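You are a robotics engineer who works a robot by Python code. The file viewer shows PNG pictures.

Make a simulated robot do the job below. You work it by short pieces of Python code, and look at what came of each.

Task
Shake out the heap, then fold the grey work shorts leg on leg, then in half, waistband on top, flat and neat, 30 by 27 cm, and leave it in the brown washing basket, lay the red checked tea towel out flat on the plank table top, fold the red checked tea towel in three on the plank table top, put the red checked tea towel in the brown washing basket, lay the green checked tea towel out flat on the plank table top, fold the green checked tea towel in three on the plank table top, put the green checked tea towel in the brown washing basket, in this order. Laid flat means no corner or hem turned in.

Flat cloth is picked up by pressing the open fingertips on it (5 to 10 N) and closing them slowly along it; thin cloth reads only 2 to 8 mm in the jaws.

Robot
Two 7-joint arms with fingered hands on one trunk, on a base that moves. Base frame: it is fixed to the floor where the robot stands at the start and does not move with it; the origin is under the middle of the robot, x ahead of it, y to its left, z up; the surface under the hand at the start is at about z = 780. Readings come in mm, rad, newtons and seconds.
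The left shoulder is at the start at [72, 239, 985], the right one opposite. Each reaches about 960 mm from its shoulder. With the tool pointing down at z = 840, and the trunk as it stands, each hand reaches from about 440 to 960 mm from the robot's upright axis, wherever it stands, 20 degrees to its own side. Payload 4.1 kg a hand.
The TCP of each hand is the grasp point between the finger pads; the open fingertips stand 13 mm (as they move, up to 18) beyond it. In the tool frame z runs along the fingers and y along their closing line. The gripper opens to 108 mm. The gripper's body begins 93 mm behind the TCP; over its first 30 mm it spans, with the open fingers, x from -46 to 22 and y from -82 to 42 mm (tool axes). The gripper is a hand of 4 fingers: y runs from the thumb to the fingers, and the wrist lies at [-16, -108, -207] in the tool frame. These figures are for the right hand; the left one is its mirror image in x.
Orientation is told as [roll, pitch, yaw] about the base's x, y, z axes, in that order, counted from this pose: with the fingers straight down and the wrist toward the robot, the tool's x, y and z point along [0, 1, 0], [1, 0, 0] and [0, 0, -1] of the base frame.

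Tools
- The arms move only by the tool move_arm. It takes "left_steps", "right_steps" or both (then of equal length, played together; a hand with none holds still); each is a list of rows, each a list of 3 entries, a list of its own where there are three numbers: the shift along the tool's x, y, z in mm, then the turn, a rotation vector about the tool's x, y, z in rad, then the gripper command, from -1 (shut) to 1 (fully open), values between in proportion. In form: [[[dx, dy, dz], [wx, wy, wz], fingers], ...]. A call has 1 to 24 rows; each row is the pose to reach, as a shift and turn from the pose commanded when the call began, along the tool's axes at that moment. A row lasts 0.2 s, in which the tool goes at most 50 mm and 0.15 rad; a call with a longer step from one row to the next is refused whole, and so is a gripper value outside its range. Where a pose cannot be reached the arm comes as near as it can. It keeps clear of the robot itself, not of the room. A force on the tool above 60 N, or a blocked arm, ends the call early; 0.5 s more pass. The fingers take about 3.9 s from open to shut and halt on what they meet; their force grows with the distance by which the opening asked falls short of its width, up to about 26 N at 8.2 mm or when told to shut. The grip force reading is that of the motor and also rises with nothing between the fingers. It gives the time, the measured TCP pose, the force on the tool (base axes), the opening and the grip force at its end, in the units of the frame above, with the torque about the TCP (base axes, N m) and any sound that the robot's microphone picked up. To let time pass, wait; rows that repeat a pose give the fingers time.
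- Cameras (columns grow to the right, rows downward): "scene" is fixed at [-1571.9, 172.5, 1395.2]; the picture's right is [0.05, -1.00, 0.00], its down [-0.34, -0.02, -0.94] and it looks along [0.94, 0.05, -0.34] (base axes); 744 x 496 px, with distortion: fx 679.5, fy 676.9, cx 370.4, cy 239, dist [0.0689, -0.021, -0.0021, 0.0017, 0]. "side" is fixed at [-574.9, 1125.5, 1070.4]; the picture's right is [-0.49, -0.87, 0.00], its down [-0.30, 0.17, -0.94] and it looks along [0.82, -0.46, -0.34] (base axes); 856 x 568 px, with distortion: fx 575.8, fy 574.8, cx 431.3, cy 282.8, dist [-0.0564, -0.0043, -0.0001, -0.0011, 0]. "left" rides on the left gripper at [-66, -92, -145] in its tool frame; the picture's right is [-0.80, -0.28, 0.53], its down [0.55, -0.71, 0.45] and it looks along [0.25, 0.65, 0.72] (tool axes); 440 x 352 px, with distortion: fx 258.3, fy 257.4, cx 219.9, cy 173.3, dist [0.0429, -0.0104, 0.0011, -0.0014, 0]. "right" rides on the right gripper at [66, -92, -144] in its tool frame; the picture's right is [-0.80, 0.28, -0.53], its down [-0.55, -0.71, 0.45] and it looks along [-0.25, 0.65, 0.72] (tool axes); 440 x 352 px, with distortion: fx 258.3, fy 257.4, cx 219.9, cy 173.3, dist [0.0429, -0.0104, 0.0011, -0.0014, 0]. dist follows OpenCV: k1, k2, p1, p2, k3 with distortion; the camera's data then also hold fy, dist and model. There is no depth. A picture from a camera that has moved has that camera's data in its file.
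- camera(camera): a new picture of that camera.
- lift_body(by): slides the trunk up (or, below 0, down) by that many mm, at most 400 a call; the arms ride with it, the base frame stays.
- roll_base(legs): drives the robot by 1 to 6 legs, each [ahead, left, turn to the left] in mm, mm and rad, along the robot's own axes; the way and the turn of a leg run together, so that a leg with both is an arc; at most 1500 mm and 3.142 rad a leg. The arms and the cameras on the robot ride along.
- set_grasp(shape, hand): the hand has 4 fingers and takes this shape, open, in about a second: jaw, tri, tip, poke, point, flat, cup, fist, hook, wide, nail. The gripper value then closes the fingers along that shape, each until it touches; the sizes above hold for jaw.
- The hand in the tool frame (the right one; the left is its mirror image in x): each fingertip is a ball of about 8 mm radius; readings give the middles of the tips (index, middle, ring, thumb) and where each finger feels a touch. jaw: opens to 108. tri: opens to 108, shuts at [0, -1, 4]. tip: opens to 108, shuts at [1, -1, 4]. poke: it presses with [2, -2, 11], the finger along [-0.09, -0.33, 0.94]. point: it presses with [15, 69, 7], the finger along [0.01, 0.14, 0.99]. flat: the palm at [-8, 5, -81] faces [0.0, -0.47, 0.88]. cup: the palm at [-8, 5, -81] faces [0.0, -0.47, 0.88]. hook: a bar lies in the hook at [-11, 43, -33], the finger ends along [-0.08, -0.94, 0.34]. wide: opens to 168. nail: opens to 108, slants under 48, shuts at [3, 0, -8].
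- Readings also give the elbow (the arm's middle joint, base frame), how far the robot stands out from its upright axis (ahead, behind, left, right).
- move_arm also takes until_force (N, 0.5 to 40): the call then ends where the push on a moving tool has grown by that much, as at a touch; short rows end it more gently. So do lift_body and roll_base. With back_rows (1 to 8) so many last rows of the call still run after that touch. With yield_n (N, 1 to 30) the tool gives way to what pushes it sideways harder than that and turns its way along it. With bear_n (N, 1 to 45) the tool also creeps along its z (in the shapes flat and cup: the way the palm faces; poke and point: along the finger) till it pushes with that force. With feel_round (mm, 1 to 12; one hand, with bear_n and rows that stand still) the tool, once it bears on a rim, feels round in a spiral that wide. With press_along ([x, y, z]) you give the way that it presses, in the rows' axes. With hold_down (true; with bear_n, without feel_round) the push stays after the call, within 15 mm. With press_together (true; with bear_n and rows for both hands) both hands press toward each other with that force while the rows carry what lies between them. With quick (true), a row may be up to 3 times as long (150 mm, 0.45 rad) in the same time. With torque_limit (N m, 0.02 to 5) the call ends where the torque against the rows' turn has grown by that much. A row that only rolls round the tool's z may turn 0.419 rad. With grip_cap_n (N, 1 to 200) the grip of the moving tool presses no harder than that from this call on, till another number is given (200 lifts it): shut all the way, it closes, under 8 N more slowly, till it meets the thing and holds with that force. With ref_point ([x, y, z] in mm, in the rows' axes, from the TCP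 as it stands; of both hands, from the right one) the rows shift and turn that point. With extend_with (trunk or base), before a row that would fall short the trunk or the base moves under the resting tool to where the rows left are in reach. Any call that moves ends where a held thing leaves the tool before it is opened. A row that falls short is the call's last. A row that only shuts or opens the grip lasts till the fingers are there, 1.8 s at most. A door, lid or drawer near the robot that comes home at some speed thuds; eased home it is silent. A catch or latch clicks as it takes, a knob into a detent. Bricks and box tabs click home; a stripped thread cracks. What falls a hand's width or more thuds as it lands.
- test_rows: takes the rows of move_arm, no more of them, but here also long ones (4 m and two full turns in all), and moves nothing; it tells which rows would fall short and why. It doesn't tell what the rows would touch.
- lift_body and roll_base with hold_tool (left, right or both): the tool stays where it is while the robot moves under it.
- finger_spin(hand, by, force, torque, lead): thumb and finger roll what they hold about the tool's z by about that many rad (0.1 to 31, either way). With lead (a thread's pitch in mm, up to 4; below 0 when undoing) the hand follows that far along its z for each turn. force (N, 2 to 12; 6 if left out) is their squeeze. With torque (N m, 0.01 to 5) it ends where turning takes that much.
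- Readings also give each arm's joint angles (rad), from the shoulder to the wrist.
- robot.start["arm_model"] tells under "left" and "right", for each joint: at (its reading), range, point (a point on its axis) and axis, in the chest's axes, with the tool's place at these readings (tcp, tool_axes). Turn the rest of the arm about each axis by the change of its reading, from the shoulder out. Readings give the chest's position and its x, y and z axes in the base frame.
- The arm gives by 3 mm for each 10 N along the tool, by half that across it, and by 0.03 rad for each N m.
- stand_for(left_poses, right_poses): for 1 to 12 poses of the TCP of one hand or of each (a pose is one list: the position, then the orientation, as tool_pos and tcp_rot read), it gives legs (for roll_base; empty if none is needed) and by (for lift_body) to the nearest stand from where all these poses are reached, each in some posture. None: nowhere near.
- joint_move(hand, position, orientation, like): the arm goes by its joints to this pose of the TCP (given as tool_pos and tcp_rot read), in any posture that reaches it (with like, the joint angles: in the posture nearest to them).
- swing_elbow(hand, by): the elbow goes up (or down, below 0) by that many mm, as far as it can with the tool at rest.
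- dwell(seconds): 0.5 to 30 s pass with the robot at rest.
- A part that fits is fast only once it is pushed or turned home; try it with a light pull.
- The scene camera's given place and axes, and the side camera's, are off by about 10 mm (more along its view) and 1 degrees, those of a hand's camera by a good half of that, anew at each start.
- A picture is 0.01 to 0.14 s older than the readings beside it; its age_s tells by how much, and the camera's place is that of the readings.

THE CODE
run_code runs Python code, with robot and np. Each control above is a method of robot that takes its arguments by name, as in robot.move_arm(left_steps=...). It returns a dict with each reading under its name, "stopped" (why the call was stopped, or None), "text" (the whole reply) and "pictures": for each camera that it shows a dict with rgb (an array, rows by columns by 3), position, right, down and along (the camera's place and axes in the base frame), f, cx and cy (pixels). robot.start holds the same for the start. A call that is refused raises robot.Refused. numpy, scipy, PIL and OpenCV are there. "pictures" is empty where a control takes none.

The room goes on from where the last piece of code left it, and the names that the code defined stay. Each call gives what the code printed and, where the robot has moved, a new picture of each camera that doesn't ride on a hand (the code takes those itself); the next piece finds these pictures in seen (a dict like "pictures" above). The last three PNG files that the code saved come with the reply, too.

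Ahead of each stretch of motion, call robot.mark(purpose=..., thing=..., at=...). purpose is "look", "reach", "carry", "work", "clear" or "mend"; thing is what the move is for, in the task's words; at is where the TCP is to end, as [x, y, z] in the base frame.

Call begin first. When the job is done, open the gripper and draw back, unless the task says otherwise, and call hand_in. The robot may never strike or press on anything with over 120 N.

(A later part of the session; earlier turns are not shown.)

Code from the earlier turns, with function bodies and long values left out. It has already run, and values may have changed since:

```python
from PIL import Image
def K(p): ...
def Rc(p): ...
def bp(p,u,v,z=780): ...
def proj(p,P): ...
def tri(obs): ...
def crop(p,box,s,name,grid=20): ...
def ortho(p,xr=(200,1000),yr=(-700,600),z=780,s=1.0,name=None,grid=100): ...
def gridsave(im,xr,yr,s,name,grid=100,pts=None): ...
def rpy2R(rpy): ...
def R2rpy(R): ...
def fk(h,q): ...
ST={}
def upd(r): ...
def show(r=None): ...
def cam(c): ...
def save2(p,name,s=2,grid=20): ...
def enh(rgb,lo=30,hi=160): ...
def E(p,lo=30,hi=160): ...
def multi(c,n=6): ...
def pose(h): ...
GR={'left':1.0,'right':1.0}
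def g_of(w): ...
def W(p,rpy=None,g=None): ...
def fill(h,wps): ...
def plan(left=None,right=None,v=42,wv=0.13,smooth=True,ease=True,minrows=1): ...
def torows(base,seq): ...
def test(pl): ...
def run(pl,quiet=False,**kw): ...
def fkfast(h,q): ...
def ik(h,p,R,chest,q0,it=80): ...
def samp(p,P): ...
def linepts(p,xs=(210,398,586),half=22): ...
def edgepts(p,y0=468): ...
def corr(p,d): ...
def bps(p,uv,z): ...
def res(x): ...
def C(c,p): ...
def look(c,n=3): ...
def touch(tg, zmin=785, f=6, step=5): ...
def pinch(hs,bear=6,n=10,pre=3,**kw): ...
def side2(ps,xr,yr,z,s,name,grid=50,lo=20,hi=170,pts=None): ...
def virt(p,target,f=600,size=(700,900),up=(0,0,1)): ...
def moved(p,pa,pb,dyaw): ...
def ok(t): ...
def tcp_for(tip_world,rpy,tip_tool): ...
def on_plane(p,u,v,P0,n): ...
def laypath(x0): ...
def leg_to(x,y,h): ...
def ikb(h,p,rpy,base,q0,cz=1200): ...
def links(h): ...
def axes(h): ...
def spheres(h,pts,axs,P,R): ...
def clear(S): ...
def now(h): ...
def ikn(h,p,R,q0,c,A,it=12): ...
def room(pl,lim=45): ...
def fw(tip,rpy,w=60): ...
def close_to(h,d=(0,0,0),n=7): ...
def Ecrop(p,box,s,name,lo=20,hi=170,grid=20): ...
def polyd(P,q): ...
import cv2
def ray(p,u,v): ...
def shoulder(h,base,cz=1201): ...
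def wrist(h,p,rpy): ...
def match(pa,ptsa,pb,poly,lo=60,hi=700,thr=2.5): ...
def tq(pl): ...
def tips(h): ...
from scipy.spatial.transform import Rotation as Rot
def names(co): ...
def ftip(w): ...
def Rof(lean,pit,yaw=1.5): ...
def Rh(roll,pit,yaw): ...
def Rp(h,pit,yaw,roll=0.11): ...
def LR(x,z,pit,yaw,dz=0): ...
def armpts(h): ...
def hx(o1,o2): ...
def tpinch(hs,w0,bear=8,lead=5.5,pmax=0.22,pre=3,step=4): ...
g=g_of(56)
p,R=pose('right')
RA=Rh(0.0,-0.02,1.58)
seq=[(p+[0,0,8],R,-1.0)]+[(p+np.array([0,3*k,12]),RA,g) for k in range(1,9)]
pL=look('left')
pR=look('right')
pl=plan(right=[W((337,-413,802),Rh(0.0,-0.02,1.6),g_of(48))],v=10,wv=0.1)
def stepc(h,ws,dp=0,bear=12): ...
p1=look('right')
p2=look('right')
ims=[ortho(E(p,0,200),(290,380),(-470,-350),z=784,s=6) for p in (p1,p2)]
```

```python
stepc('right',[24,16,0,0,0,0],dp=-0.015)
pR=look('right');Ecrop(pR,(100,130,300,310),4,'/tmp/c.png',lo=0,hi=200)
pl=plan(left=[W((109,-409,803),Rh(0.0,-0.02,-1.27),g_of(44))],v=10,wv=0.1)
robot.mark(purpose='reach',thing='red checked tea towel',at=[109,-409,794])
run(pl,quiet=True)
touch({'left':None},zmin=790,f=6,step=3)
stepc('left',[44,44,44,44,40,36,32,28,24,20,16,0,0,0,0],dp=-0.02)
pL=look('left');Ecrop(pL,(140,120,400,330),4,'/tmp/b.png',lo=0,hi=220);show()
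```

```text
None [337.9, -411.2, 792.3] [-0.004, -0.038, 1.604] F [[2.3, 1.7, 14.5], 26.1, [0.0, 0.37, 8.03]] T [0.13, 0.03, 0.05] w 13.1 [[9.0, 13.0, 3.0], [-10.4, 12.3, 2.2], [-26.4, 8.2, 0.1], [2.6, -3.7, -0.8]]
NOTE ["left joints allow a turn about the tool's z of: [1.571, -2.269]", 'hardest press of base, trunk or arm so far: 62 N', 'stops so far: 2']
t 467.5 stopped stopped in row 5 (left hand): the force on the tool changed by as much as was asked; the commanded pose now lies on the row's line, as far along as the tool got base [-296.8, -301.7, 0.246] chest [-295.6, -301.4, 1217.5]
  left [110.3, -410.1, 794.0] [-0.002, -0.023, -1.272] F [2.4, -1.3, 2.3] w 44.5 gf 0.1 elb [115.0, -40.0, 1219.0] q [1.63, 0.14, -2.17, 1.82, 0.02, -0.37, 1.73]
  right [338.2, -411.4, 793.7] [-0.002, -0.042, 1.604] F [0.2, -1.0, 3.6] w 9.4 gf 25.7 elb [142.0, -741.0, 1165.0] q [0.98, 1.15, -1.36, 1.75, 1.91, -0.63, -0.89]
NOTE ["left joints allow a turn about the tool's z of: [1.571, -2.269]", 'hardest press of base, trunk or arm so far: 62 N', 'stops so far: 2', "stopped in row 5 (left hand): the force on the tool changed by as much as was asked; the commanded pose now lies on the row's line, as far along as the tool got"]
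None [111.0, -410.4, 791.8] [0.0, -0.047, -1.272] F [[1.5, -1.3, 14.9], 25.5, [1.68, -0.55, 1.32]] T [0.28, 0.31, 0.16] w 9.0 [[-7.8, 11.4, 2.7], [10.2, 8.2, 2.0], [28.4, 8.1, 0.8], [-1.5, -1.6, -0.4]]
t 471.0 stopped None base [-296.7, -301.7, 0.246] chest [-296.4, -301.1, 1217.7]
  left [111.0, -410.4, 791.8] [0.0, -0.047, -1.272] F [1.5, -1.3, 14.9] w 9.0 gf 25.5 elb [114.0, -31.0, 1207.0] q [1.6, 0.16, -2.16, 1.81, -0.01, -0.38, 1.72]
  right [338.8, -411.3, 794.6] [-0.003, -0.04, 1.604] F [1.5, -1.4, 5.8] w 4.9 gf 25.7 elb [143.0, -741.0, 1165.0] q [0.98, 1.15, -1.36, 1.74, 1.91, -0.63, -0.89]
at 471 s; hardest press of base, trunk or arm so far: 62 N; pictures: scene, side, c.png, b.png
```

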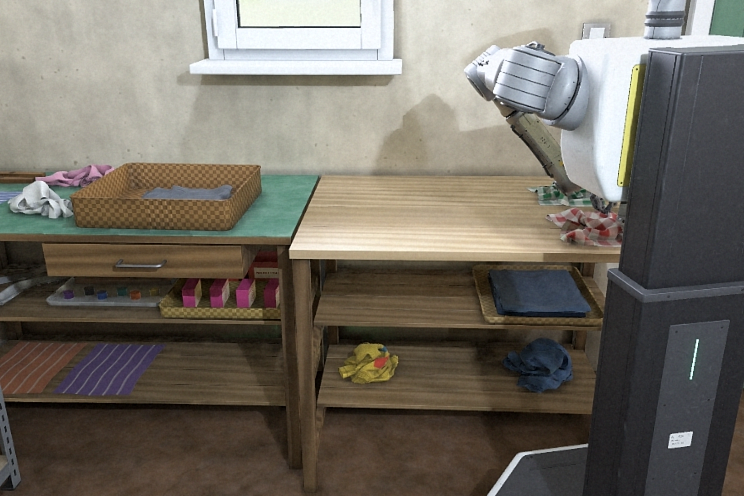

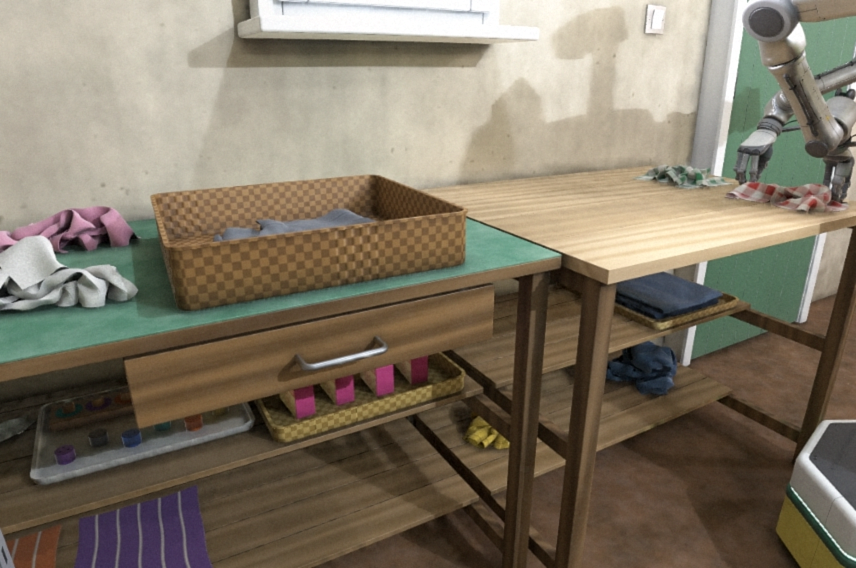

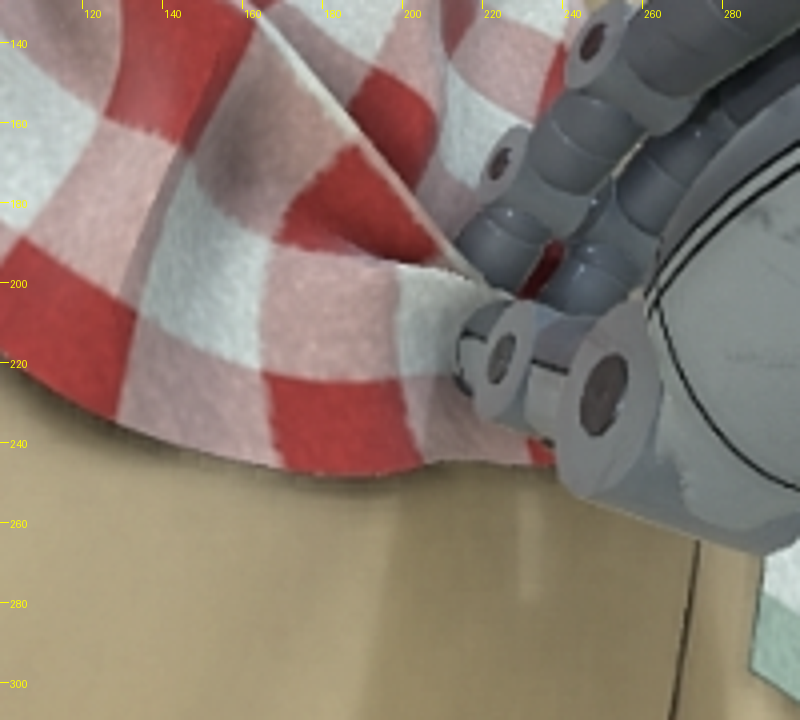

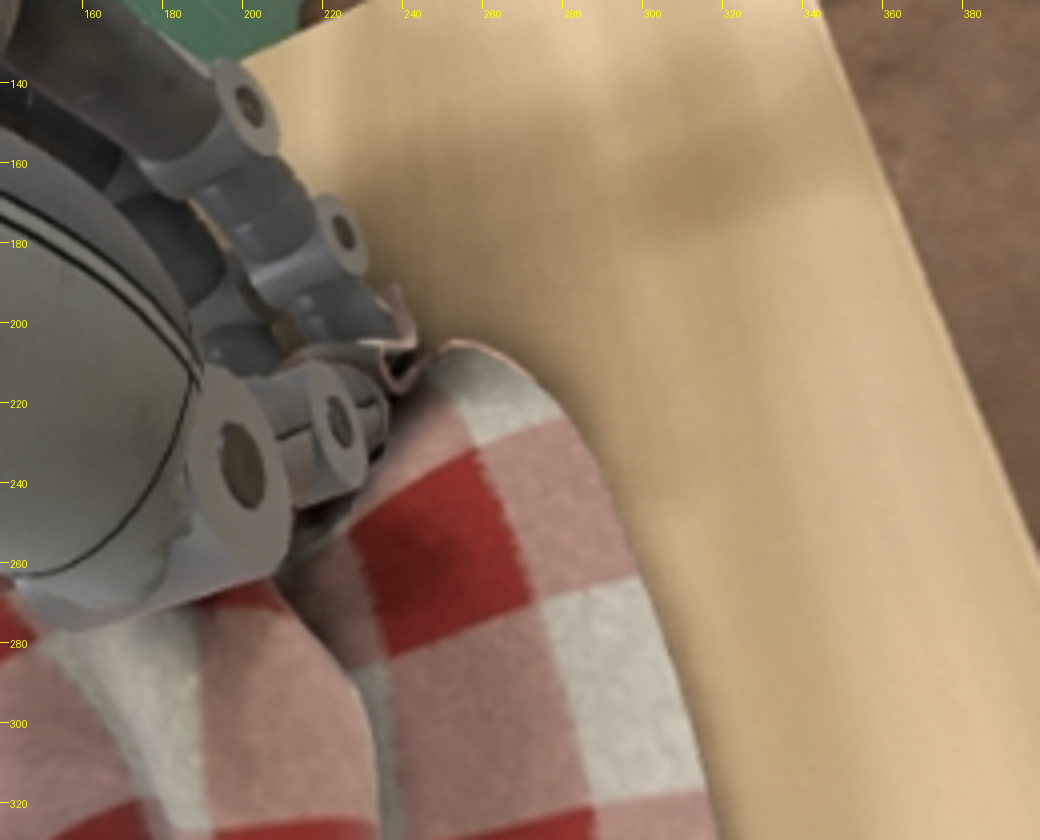

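```python
GR['left']=GR['right']=-1.0
pl=plan(left=[W((105,-408,825)),W((55,-385,920),Rh(0,-0.05,-1.45))],right=[W((339,-409,825)),W((345,-385,920),Rh(0,-0.05,1.55))],v=20)
o,t=tq(pl);print(t);c=room(pl)
if o and c>20:
    robot.mark(purpose='work',thing='red checked tea towel',at=[345,-385,920])
    run(pl)
    ps=look('side');pL=look('left');pR=look('right')
    Ecrop(ps,(680,80,856,240),6,'/tmp/a.png',lo=0,hi=255)
    save2(E(pL,0,220),'/tmp/b.png',2);save2(E(pR,0,200),'/tmp/c.png',2)
```

```text
TEST 9 rows: every row is in reach
ROOM left {} end q [ 1.87  0.33 -2.11  2.14 -0.   -0.3   1.72]
ROOM right {} end q [ 1.17  1.25 -1.33  1.89  1.91 -0.71 -0.63]
t 474.2 stopped None base [-296.7, -301.7, 0.246] chest [-294.8, -301.2, 1216.3]
  left [53.5, -383.7, 914.8] [-0.002, -0.042, -1.449] F [2.3, -1.3, -1.0] w 2.2 gf 25.8 elb [102.0, -7.0, 1332.0] q [1.87, 0.32, -2.11, 2.16, 0.04, -0.33, 1.68]
  right [344.7, -384.9, 917.4] [0.002, -0.051, 1.546] F [1.2, -1.0, -1.3] w 0.0 gf 26.3 elb [141.0, -751.0, 1230.0] q [1.16, 1.26, -1.33, 1.91, 1.9, -0.7, -0.62]
NOTE ["left joints allow a turn about the tool's z of: [1.745, -2.094]", "right joints allow a turn about the tool's z of: [0.175, -2.793]", 'hardest press of base, trunk or arm so far: 62 N', 'stops so far: 2']
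at 475 s; hardest press of base, trunk or arm so far: 62 N; pictures: scene, side, a.png, b.png, c.png
```

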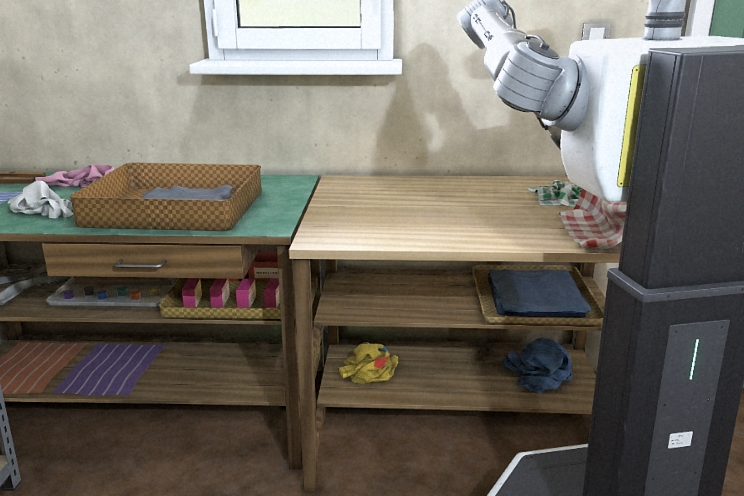

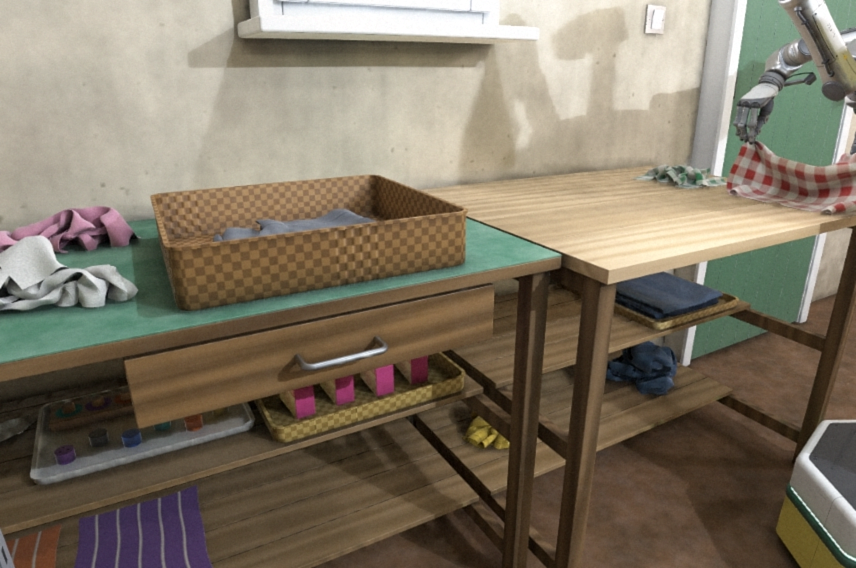

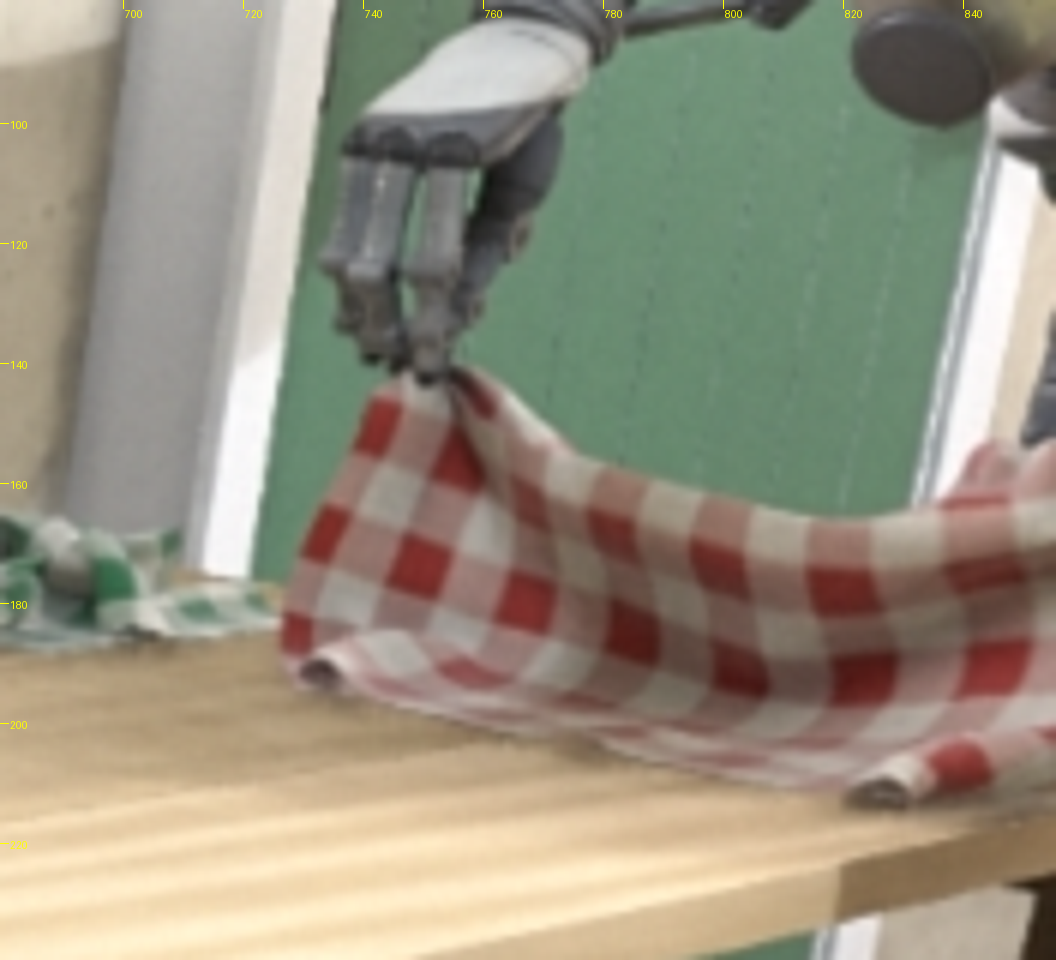

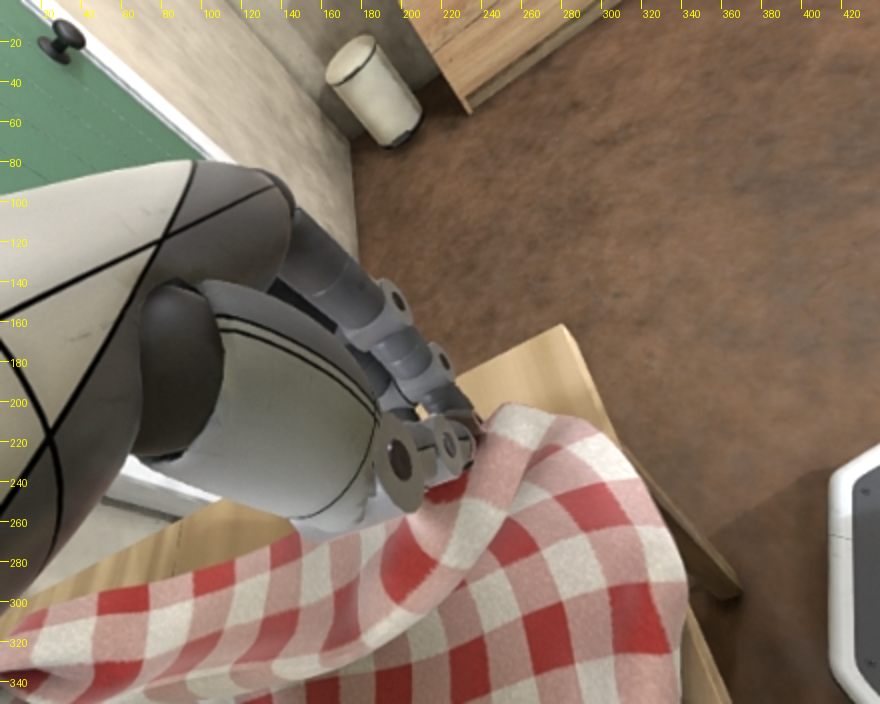

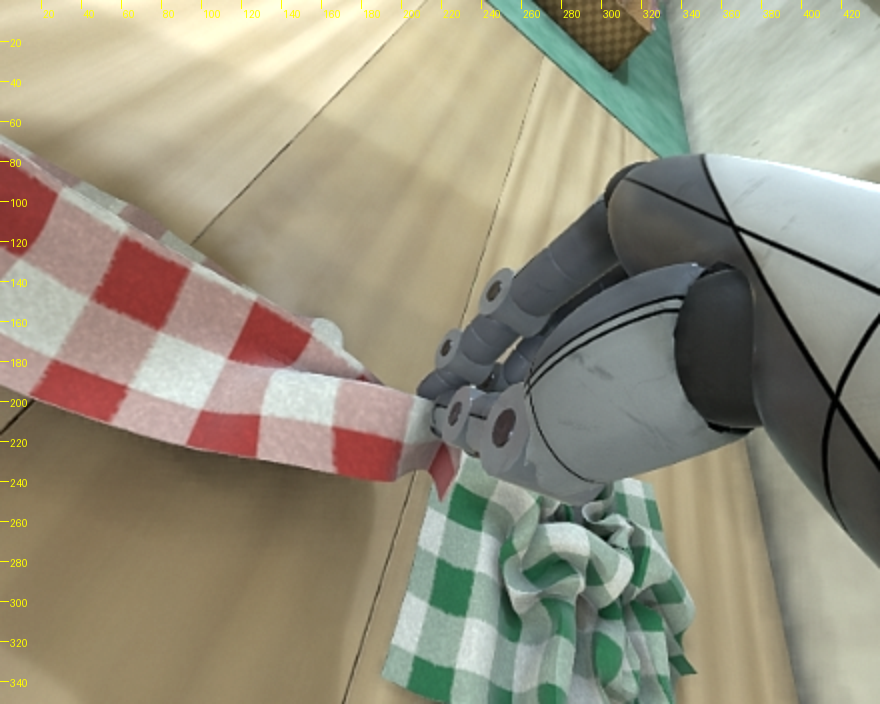

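```python
def vortho(p,xr,zr,y,s):
    xs=np.arange(xr[1],xr[0],-1/s);zs=np.arange(zr[1],zr[0],-1/s);X,Z=np.meshgrid(xs,zs)
    uv=proj(p,np.stack([X.ravel(),np.full(X.size,y),Z.ravel()],1)).astype(np.float32)
    im=cv2.remap(p['rgb'],uv[:,0].reshape(X.shape),uv[:,1].reshape(X.shape),cv2.INTER_CUBIC).copy()
    for x in range(int(np.ceil(xr[0]/50)*50),int(xr[1]),50):
        u=int((xr[1]-x)*s);cv2.line(im,(u,0),(u,10),(255,255,0),1);cv2.putText(im,str(x),(u+2,22),0,0.45,(255,255,0))
    for z in range(int(np.ceil(zr[0]/50)*50),int(zr[1]),50):
        v=int((zr[1]-z)*s);cv2.line(im,(0,v),(10,v),(255,255,0),1);cv2.putText(im,str(z),(12,v+4),0,0.45,(255,255,0))
    return im
Image.fromarray(np.vstack([vortho(E(ps,0,255),(0,400),(760,950),-385,3),vortho(E(pL,0,220),(0,400),(760,950),-400,3)])).save('/tmp/a.png')
Ecrop(pL,(0,180,360,352),3,'/tmp/b.png',lo=0,hi=220)
```

```text
at 475 s; hardest press of base, trunk or arm so far: 62 N; pictures: a.png, b.png
```

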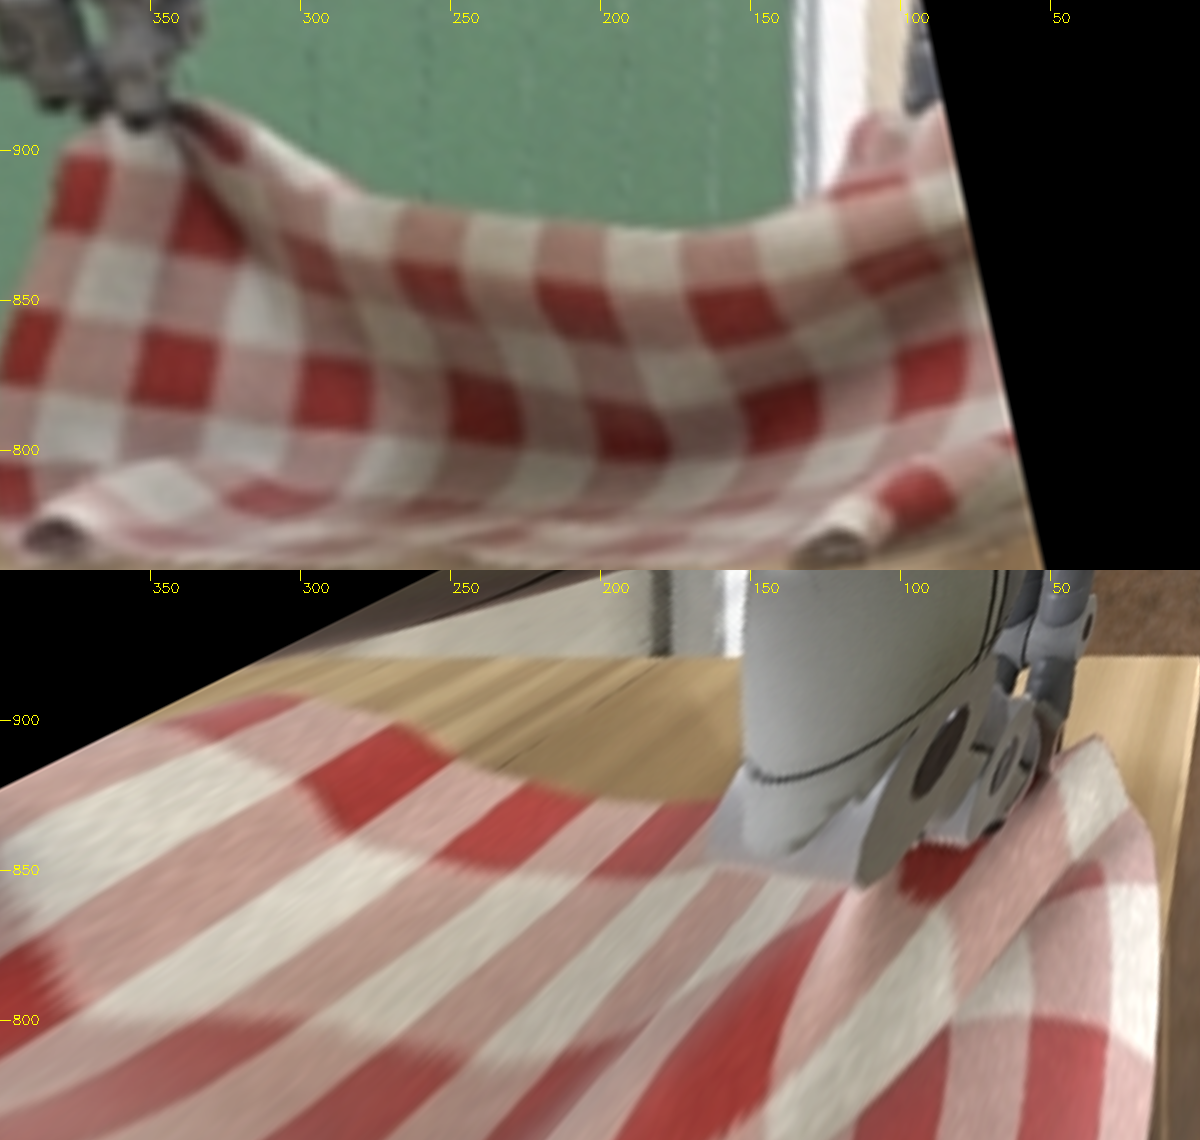

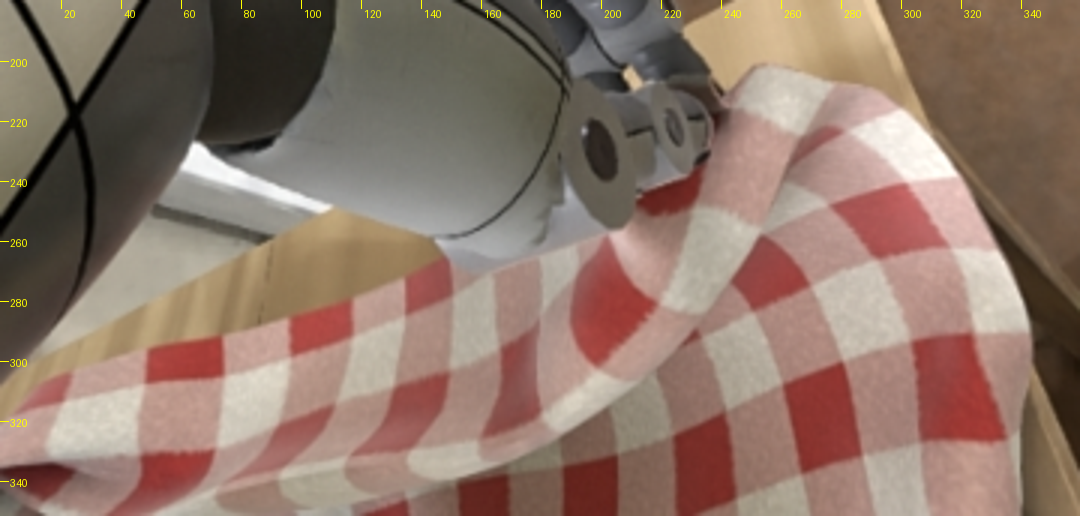

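```python
RL_=Rh(0,-0.05,-1.5);RR_=Rh(0,-0.05,1.5)
Lw=[W((30,-370,980),RL_),W((28,-330,1090),RL_),W((70,-235,1128),RL_),W((130,-150,1128),RL_)]
Rw=[W((358,-370,980),RR_),W((365,-330,1090),RR_),W((408,-235,1128),RR_),W((468,-150,1128),RR_)]
pl=plan(left=Lw,right=Rw,v=28)
o,t=tq(pl);print(len(pl['left']),t);c=room(pl)
if o and c>20:
    robot.mark(purpose='carry',thing='red checked tea towel',at=[468,-150,1128])
    run(pl)
    ps=look('side');pL=look('left');pR=look('right')
    Ecrop(ps,(620,20,856,240),4,'/tmp/a.png',lo=0,hi=255)
    save2(E(pL,0,220),'/tmp/b.png',2);save2(E(pR,0,200),'/tmp/c.png',2)
```

```text
16 TEST 16 rows: every row is in reach
ROOM left {} end q [ 2.3   1.03 -2.39  2.11  0.02  0.55  1.51]
ROOM right {} end q [ 1.62  0.66 -1.21  1.1   1.99 -1.1  -0.52]
t 479.4 stopped None base [-296.7, -301.7, 0.246] chest [-294.7, -298.8, 1218.1]
  left [129.7, -149.2, 1127.6] [0.002, -0.054, -1.497] F [2.0, -2.9, -0.4] w 2.2 gf 26.6 elb [-81.0, 182.0, 1484.0] q [2.24, 1.05, -2.3, 2.1, -0.11, 0.55, 1.64]
  right [466.7, -148.1, 1128.1] [-0.004, -0.047, 1.504] F [-0.6, -0.1, 0.7] w 0.0 gf 25.7 elb [225.0, -509.0, 1303.0] q [1.63, 0.68, -1.23, 1.14, 1.99, -1.09, -0.51]
NOTE ["left joints allow a turn about the tool's z of: [5.585, -0.698]", "right joints allow a turn about the tool's z of: [2.618, -0.349]", 'hardest press of base, trunk or arm so far: 62 N', 'stops so far: 2']
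at 480 s; hardest press of base, trunk or arm so far: 62 N; pictures: scene, side, a.png, b.png, c.png
```

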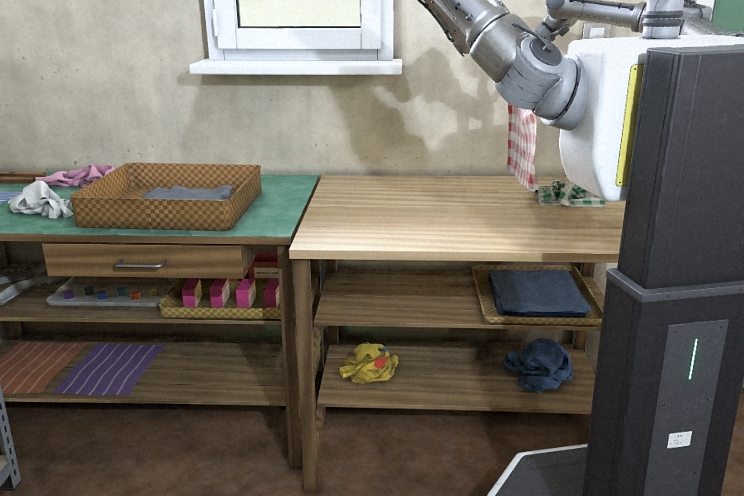

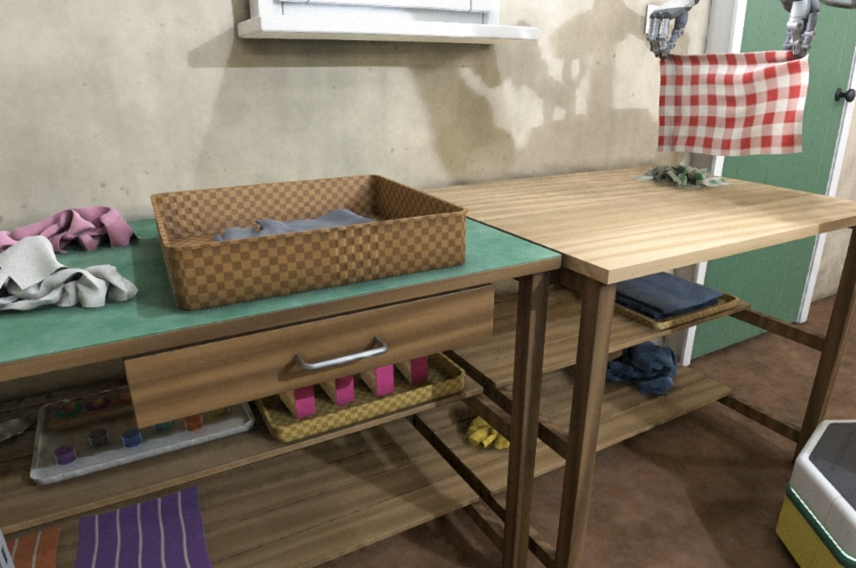

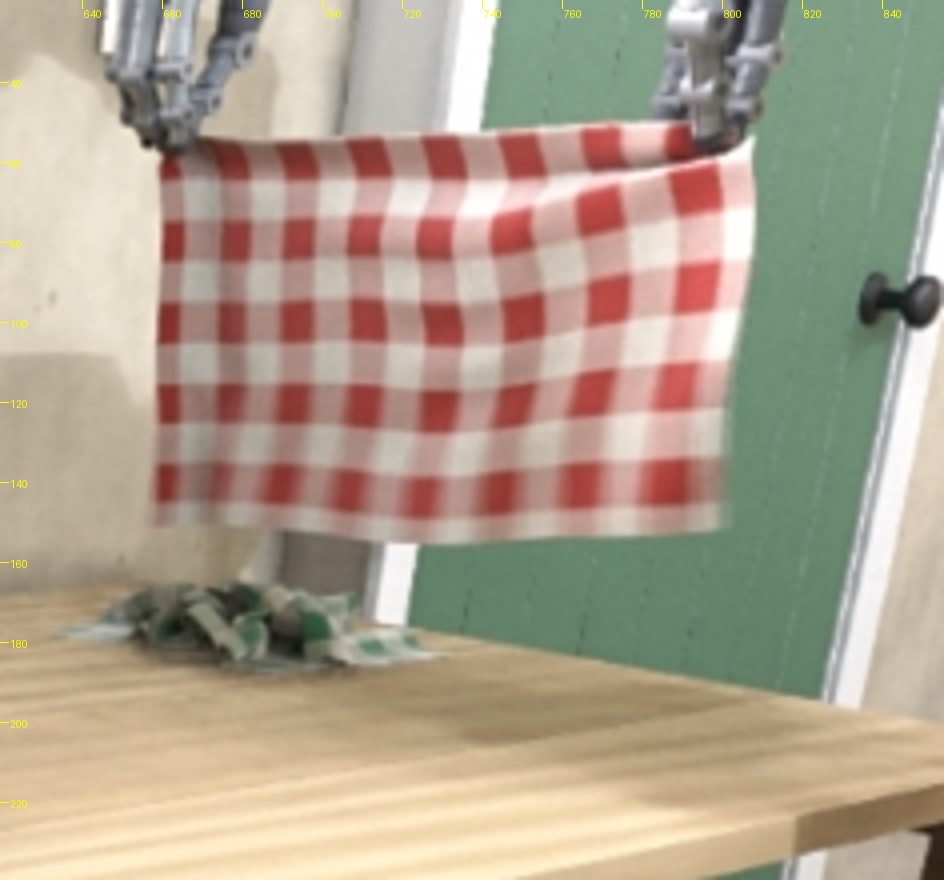

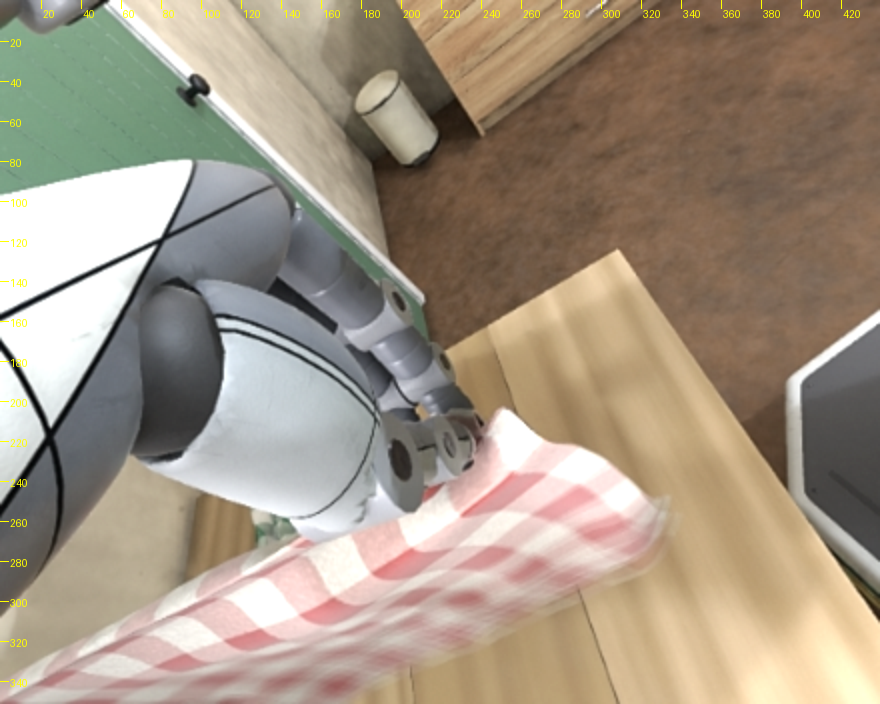

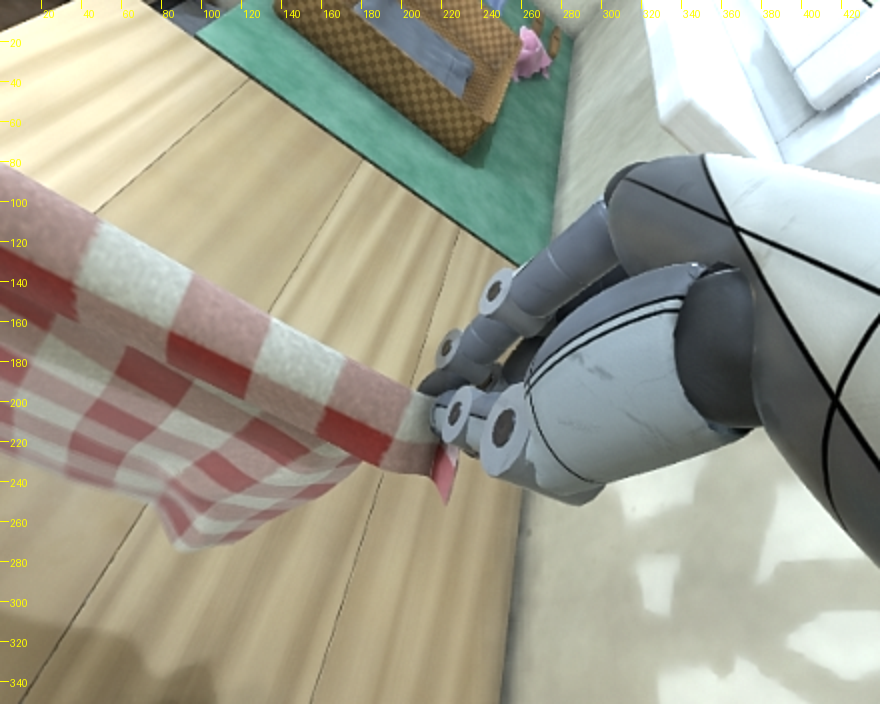

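```python
robot.mark(purpose='carry',thing='red checked tea towel',at=[488,108,1128])
r=upd(robot.roll_base(legs=[leg_to(-275,-45,0.246)]));show()
Lp=pose('left')[0];Rp_=pose('right')[0]
def TW(y,z,t,xl=152,xr=490): return W((xl,y,z),Rh(0,-t,-1.5)),W((xr,y,z),Rh(0,t,1.5))
ws=[TW(112,1040,0),TW(95,1012,0),TW(45,975,0.05),TW(-15,930,0.15),TW(-75,878,0.27),TW(-112,835,0.35)]
pl=plan(left=[w[0] for w in ws],right=[w[1] for w in ws],v=22,wv=0.08)
o,t=tq(pl);print(len(pl['left']),t);c=room(pl)
ps=look('side',2);Ecrop(ps,(560,20,800,240),4,'/tmp/a.png',lo=0,hi=255)
Image.fromarray(vortho(E(ps,0,255),(100,560),(760,1160),Lp[1],2)).save('/tmp/b.png')
```

```text
t 483.1 stopped None base [-281.4, -48.1, 0.246] chest [-273.3, -43.8, 1218.1]
  left [151.6, 104.8, 1127.7] [0.002, -0.054, -1.499] F [2.1, -1.8, -0.5] w 2.2 gf 26.4 elb [-59.0, 436.0, 1484.0] q [2.24, 1.05, -2.3, 2.1, -0.11, 0.55, 1.64]
  right [488.6, 105.6, 1127.9] [-0.004, -0.047, 1.503] F [-2.3, -0.3, 0.6] w 0.0 gf 25.6 elb [246.0, -255.0, 1303.0] q [1.63, 0.68, -1.23, 1.14, 1.99, -1.09, -0.51]
19 TEST 19 rows: every row is in reach
ROOM left {} end q [ 1.28  0.48 -1.89  1.79 -0.23  0.01  1.37]
ROOM right {} end q [ 1.29  0.78 -1.5   1.2   1.78 -1.   -0.66]
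at 484 s; hardest press of base, trunk or arm so far: 62 N; pictures: scene, side, a.png, b.png
```

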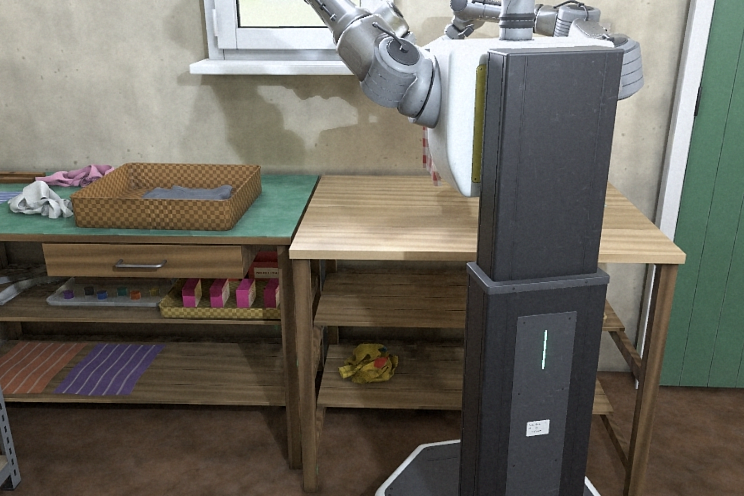

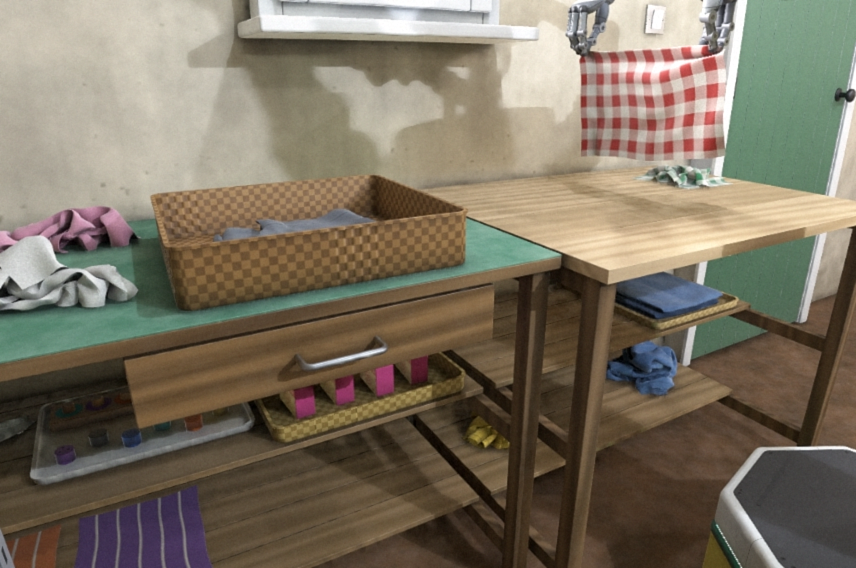

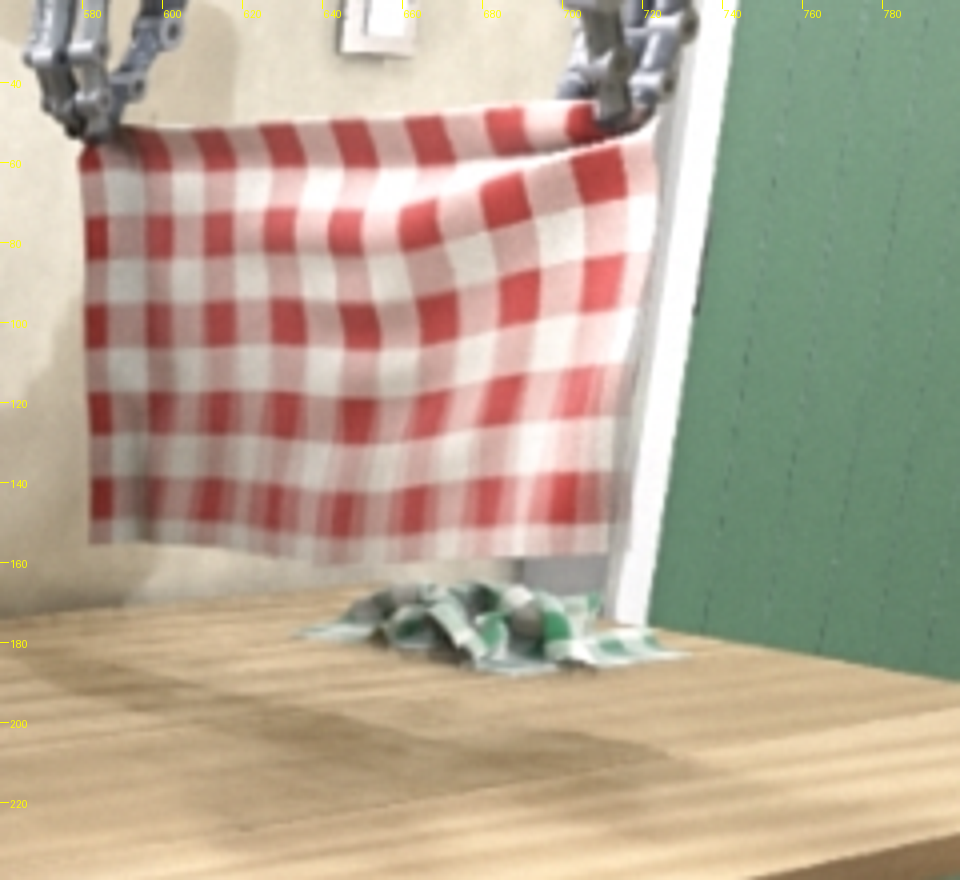

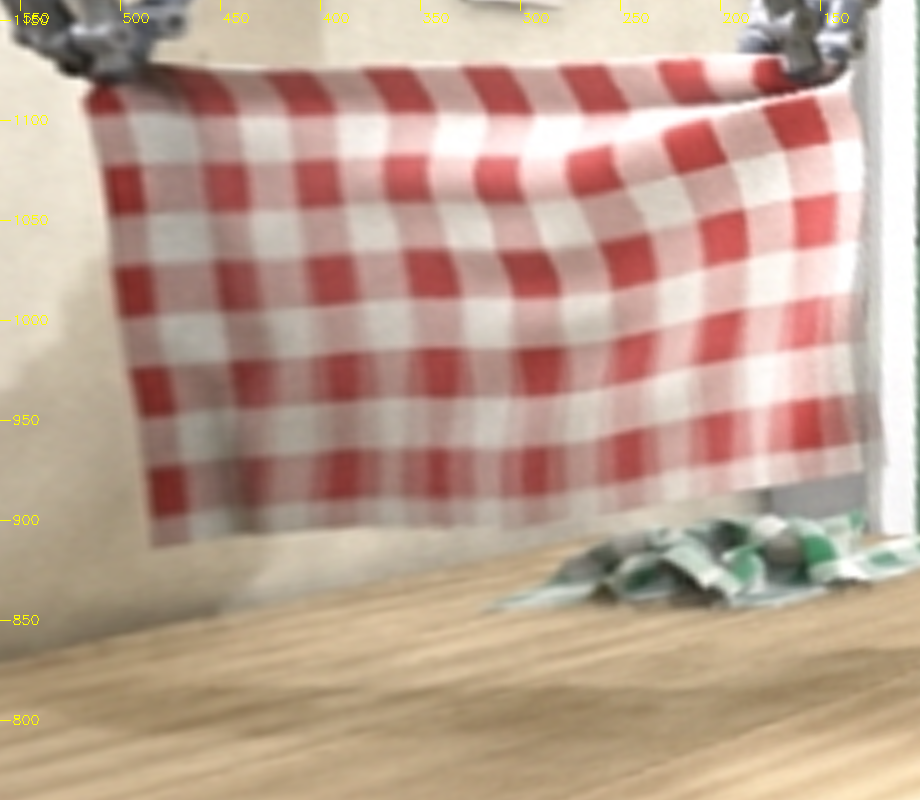

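```python
def TW(yl,zl,yr,zr,t,xl=153,xr=489): return W((xl,yl,zl),Rh(0,-t,-1.5)),W((xr,yr,zr),Rh(0,t,1.5))
ws=[TW(110,1010,112,1040,0),TW(96,980,96,1012,0),TW(52,948,45,975,0.05),TW(0,910,-15,930,0.15),TW(-52,868,-75,878,0.27),TW(-84,833,-112,835,0.35)]
pl=plan(left=[w[0] for w in ws],right=[w[1] for w in ws],v=21,wv=0.08)
o,t=tq(pl);print(len(pl['left']),t);c=room(pl)
if o and c>20:
    robot.mark(purpose='work',thing='red checked tea towel',at=[489,-112,835])
    run(pl)
    ps=look('side');pL=look('left');pR=look('right')
    Ecrop(ps,(560,130,820,250),4,'/tmp/a.png',lo=0,hi=255)
    save2(E(pL,0,240),'/tmp/b.png',2);save2(E(pR,0,220),'/tmp/c.png',2)
```

```text
22 TEST 22 rows: every row is in reach
ROOM left {} end q [ 1.26  0.54 -1.88  1.81 -0.24  0.05  1.33]
ROOM right {} end q [ 1.29  0.78 -1.5   1.21  1.78 -0.99 -0.66]
t 491.6 stopped None base [-281.4, -48.2, 0.244] chest [-272.8, -45.1, 1219.6]
  left [152.9, -84.8, 832.8] [-0.003, -0.344, -1.503] F [2.4, -2.2, 3.3] w 2.2 gf 26.3 elb [77.0, 383.0, 1135.0] q [1.27, 0.54, -1.89, 1.82, -0.22, 0.04, 1.33]
  right [488.3, -112.7, 835.0] [0.003, 0.351, 1.501] F [-0.7, -1.0, 0.3] w 0.0 gf 25.9 elb [238.0, -338.0, 1188.0] q [1.29, 0.79, -1.48, 1.23, 1.76, -1.0, -0.64]
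NOTE ["left joints allow a turn about the tool's z of: [3.316, -2.618]", "right joints allow a turn about the tool's z of: [2.967, -0.524]", 'hardest press of base, trunk or arm so far: 62 N', 'stops so far: 2']
at 492 s; hardest press of base, trunk or arm so far: 62 N; pictures: scene, side, a.png, b.png, c.png
```

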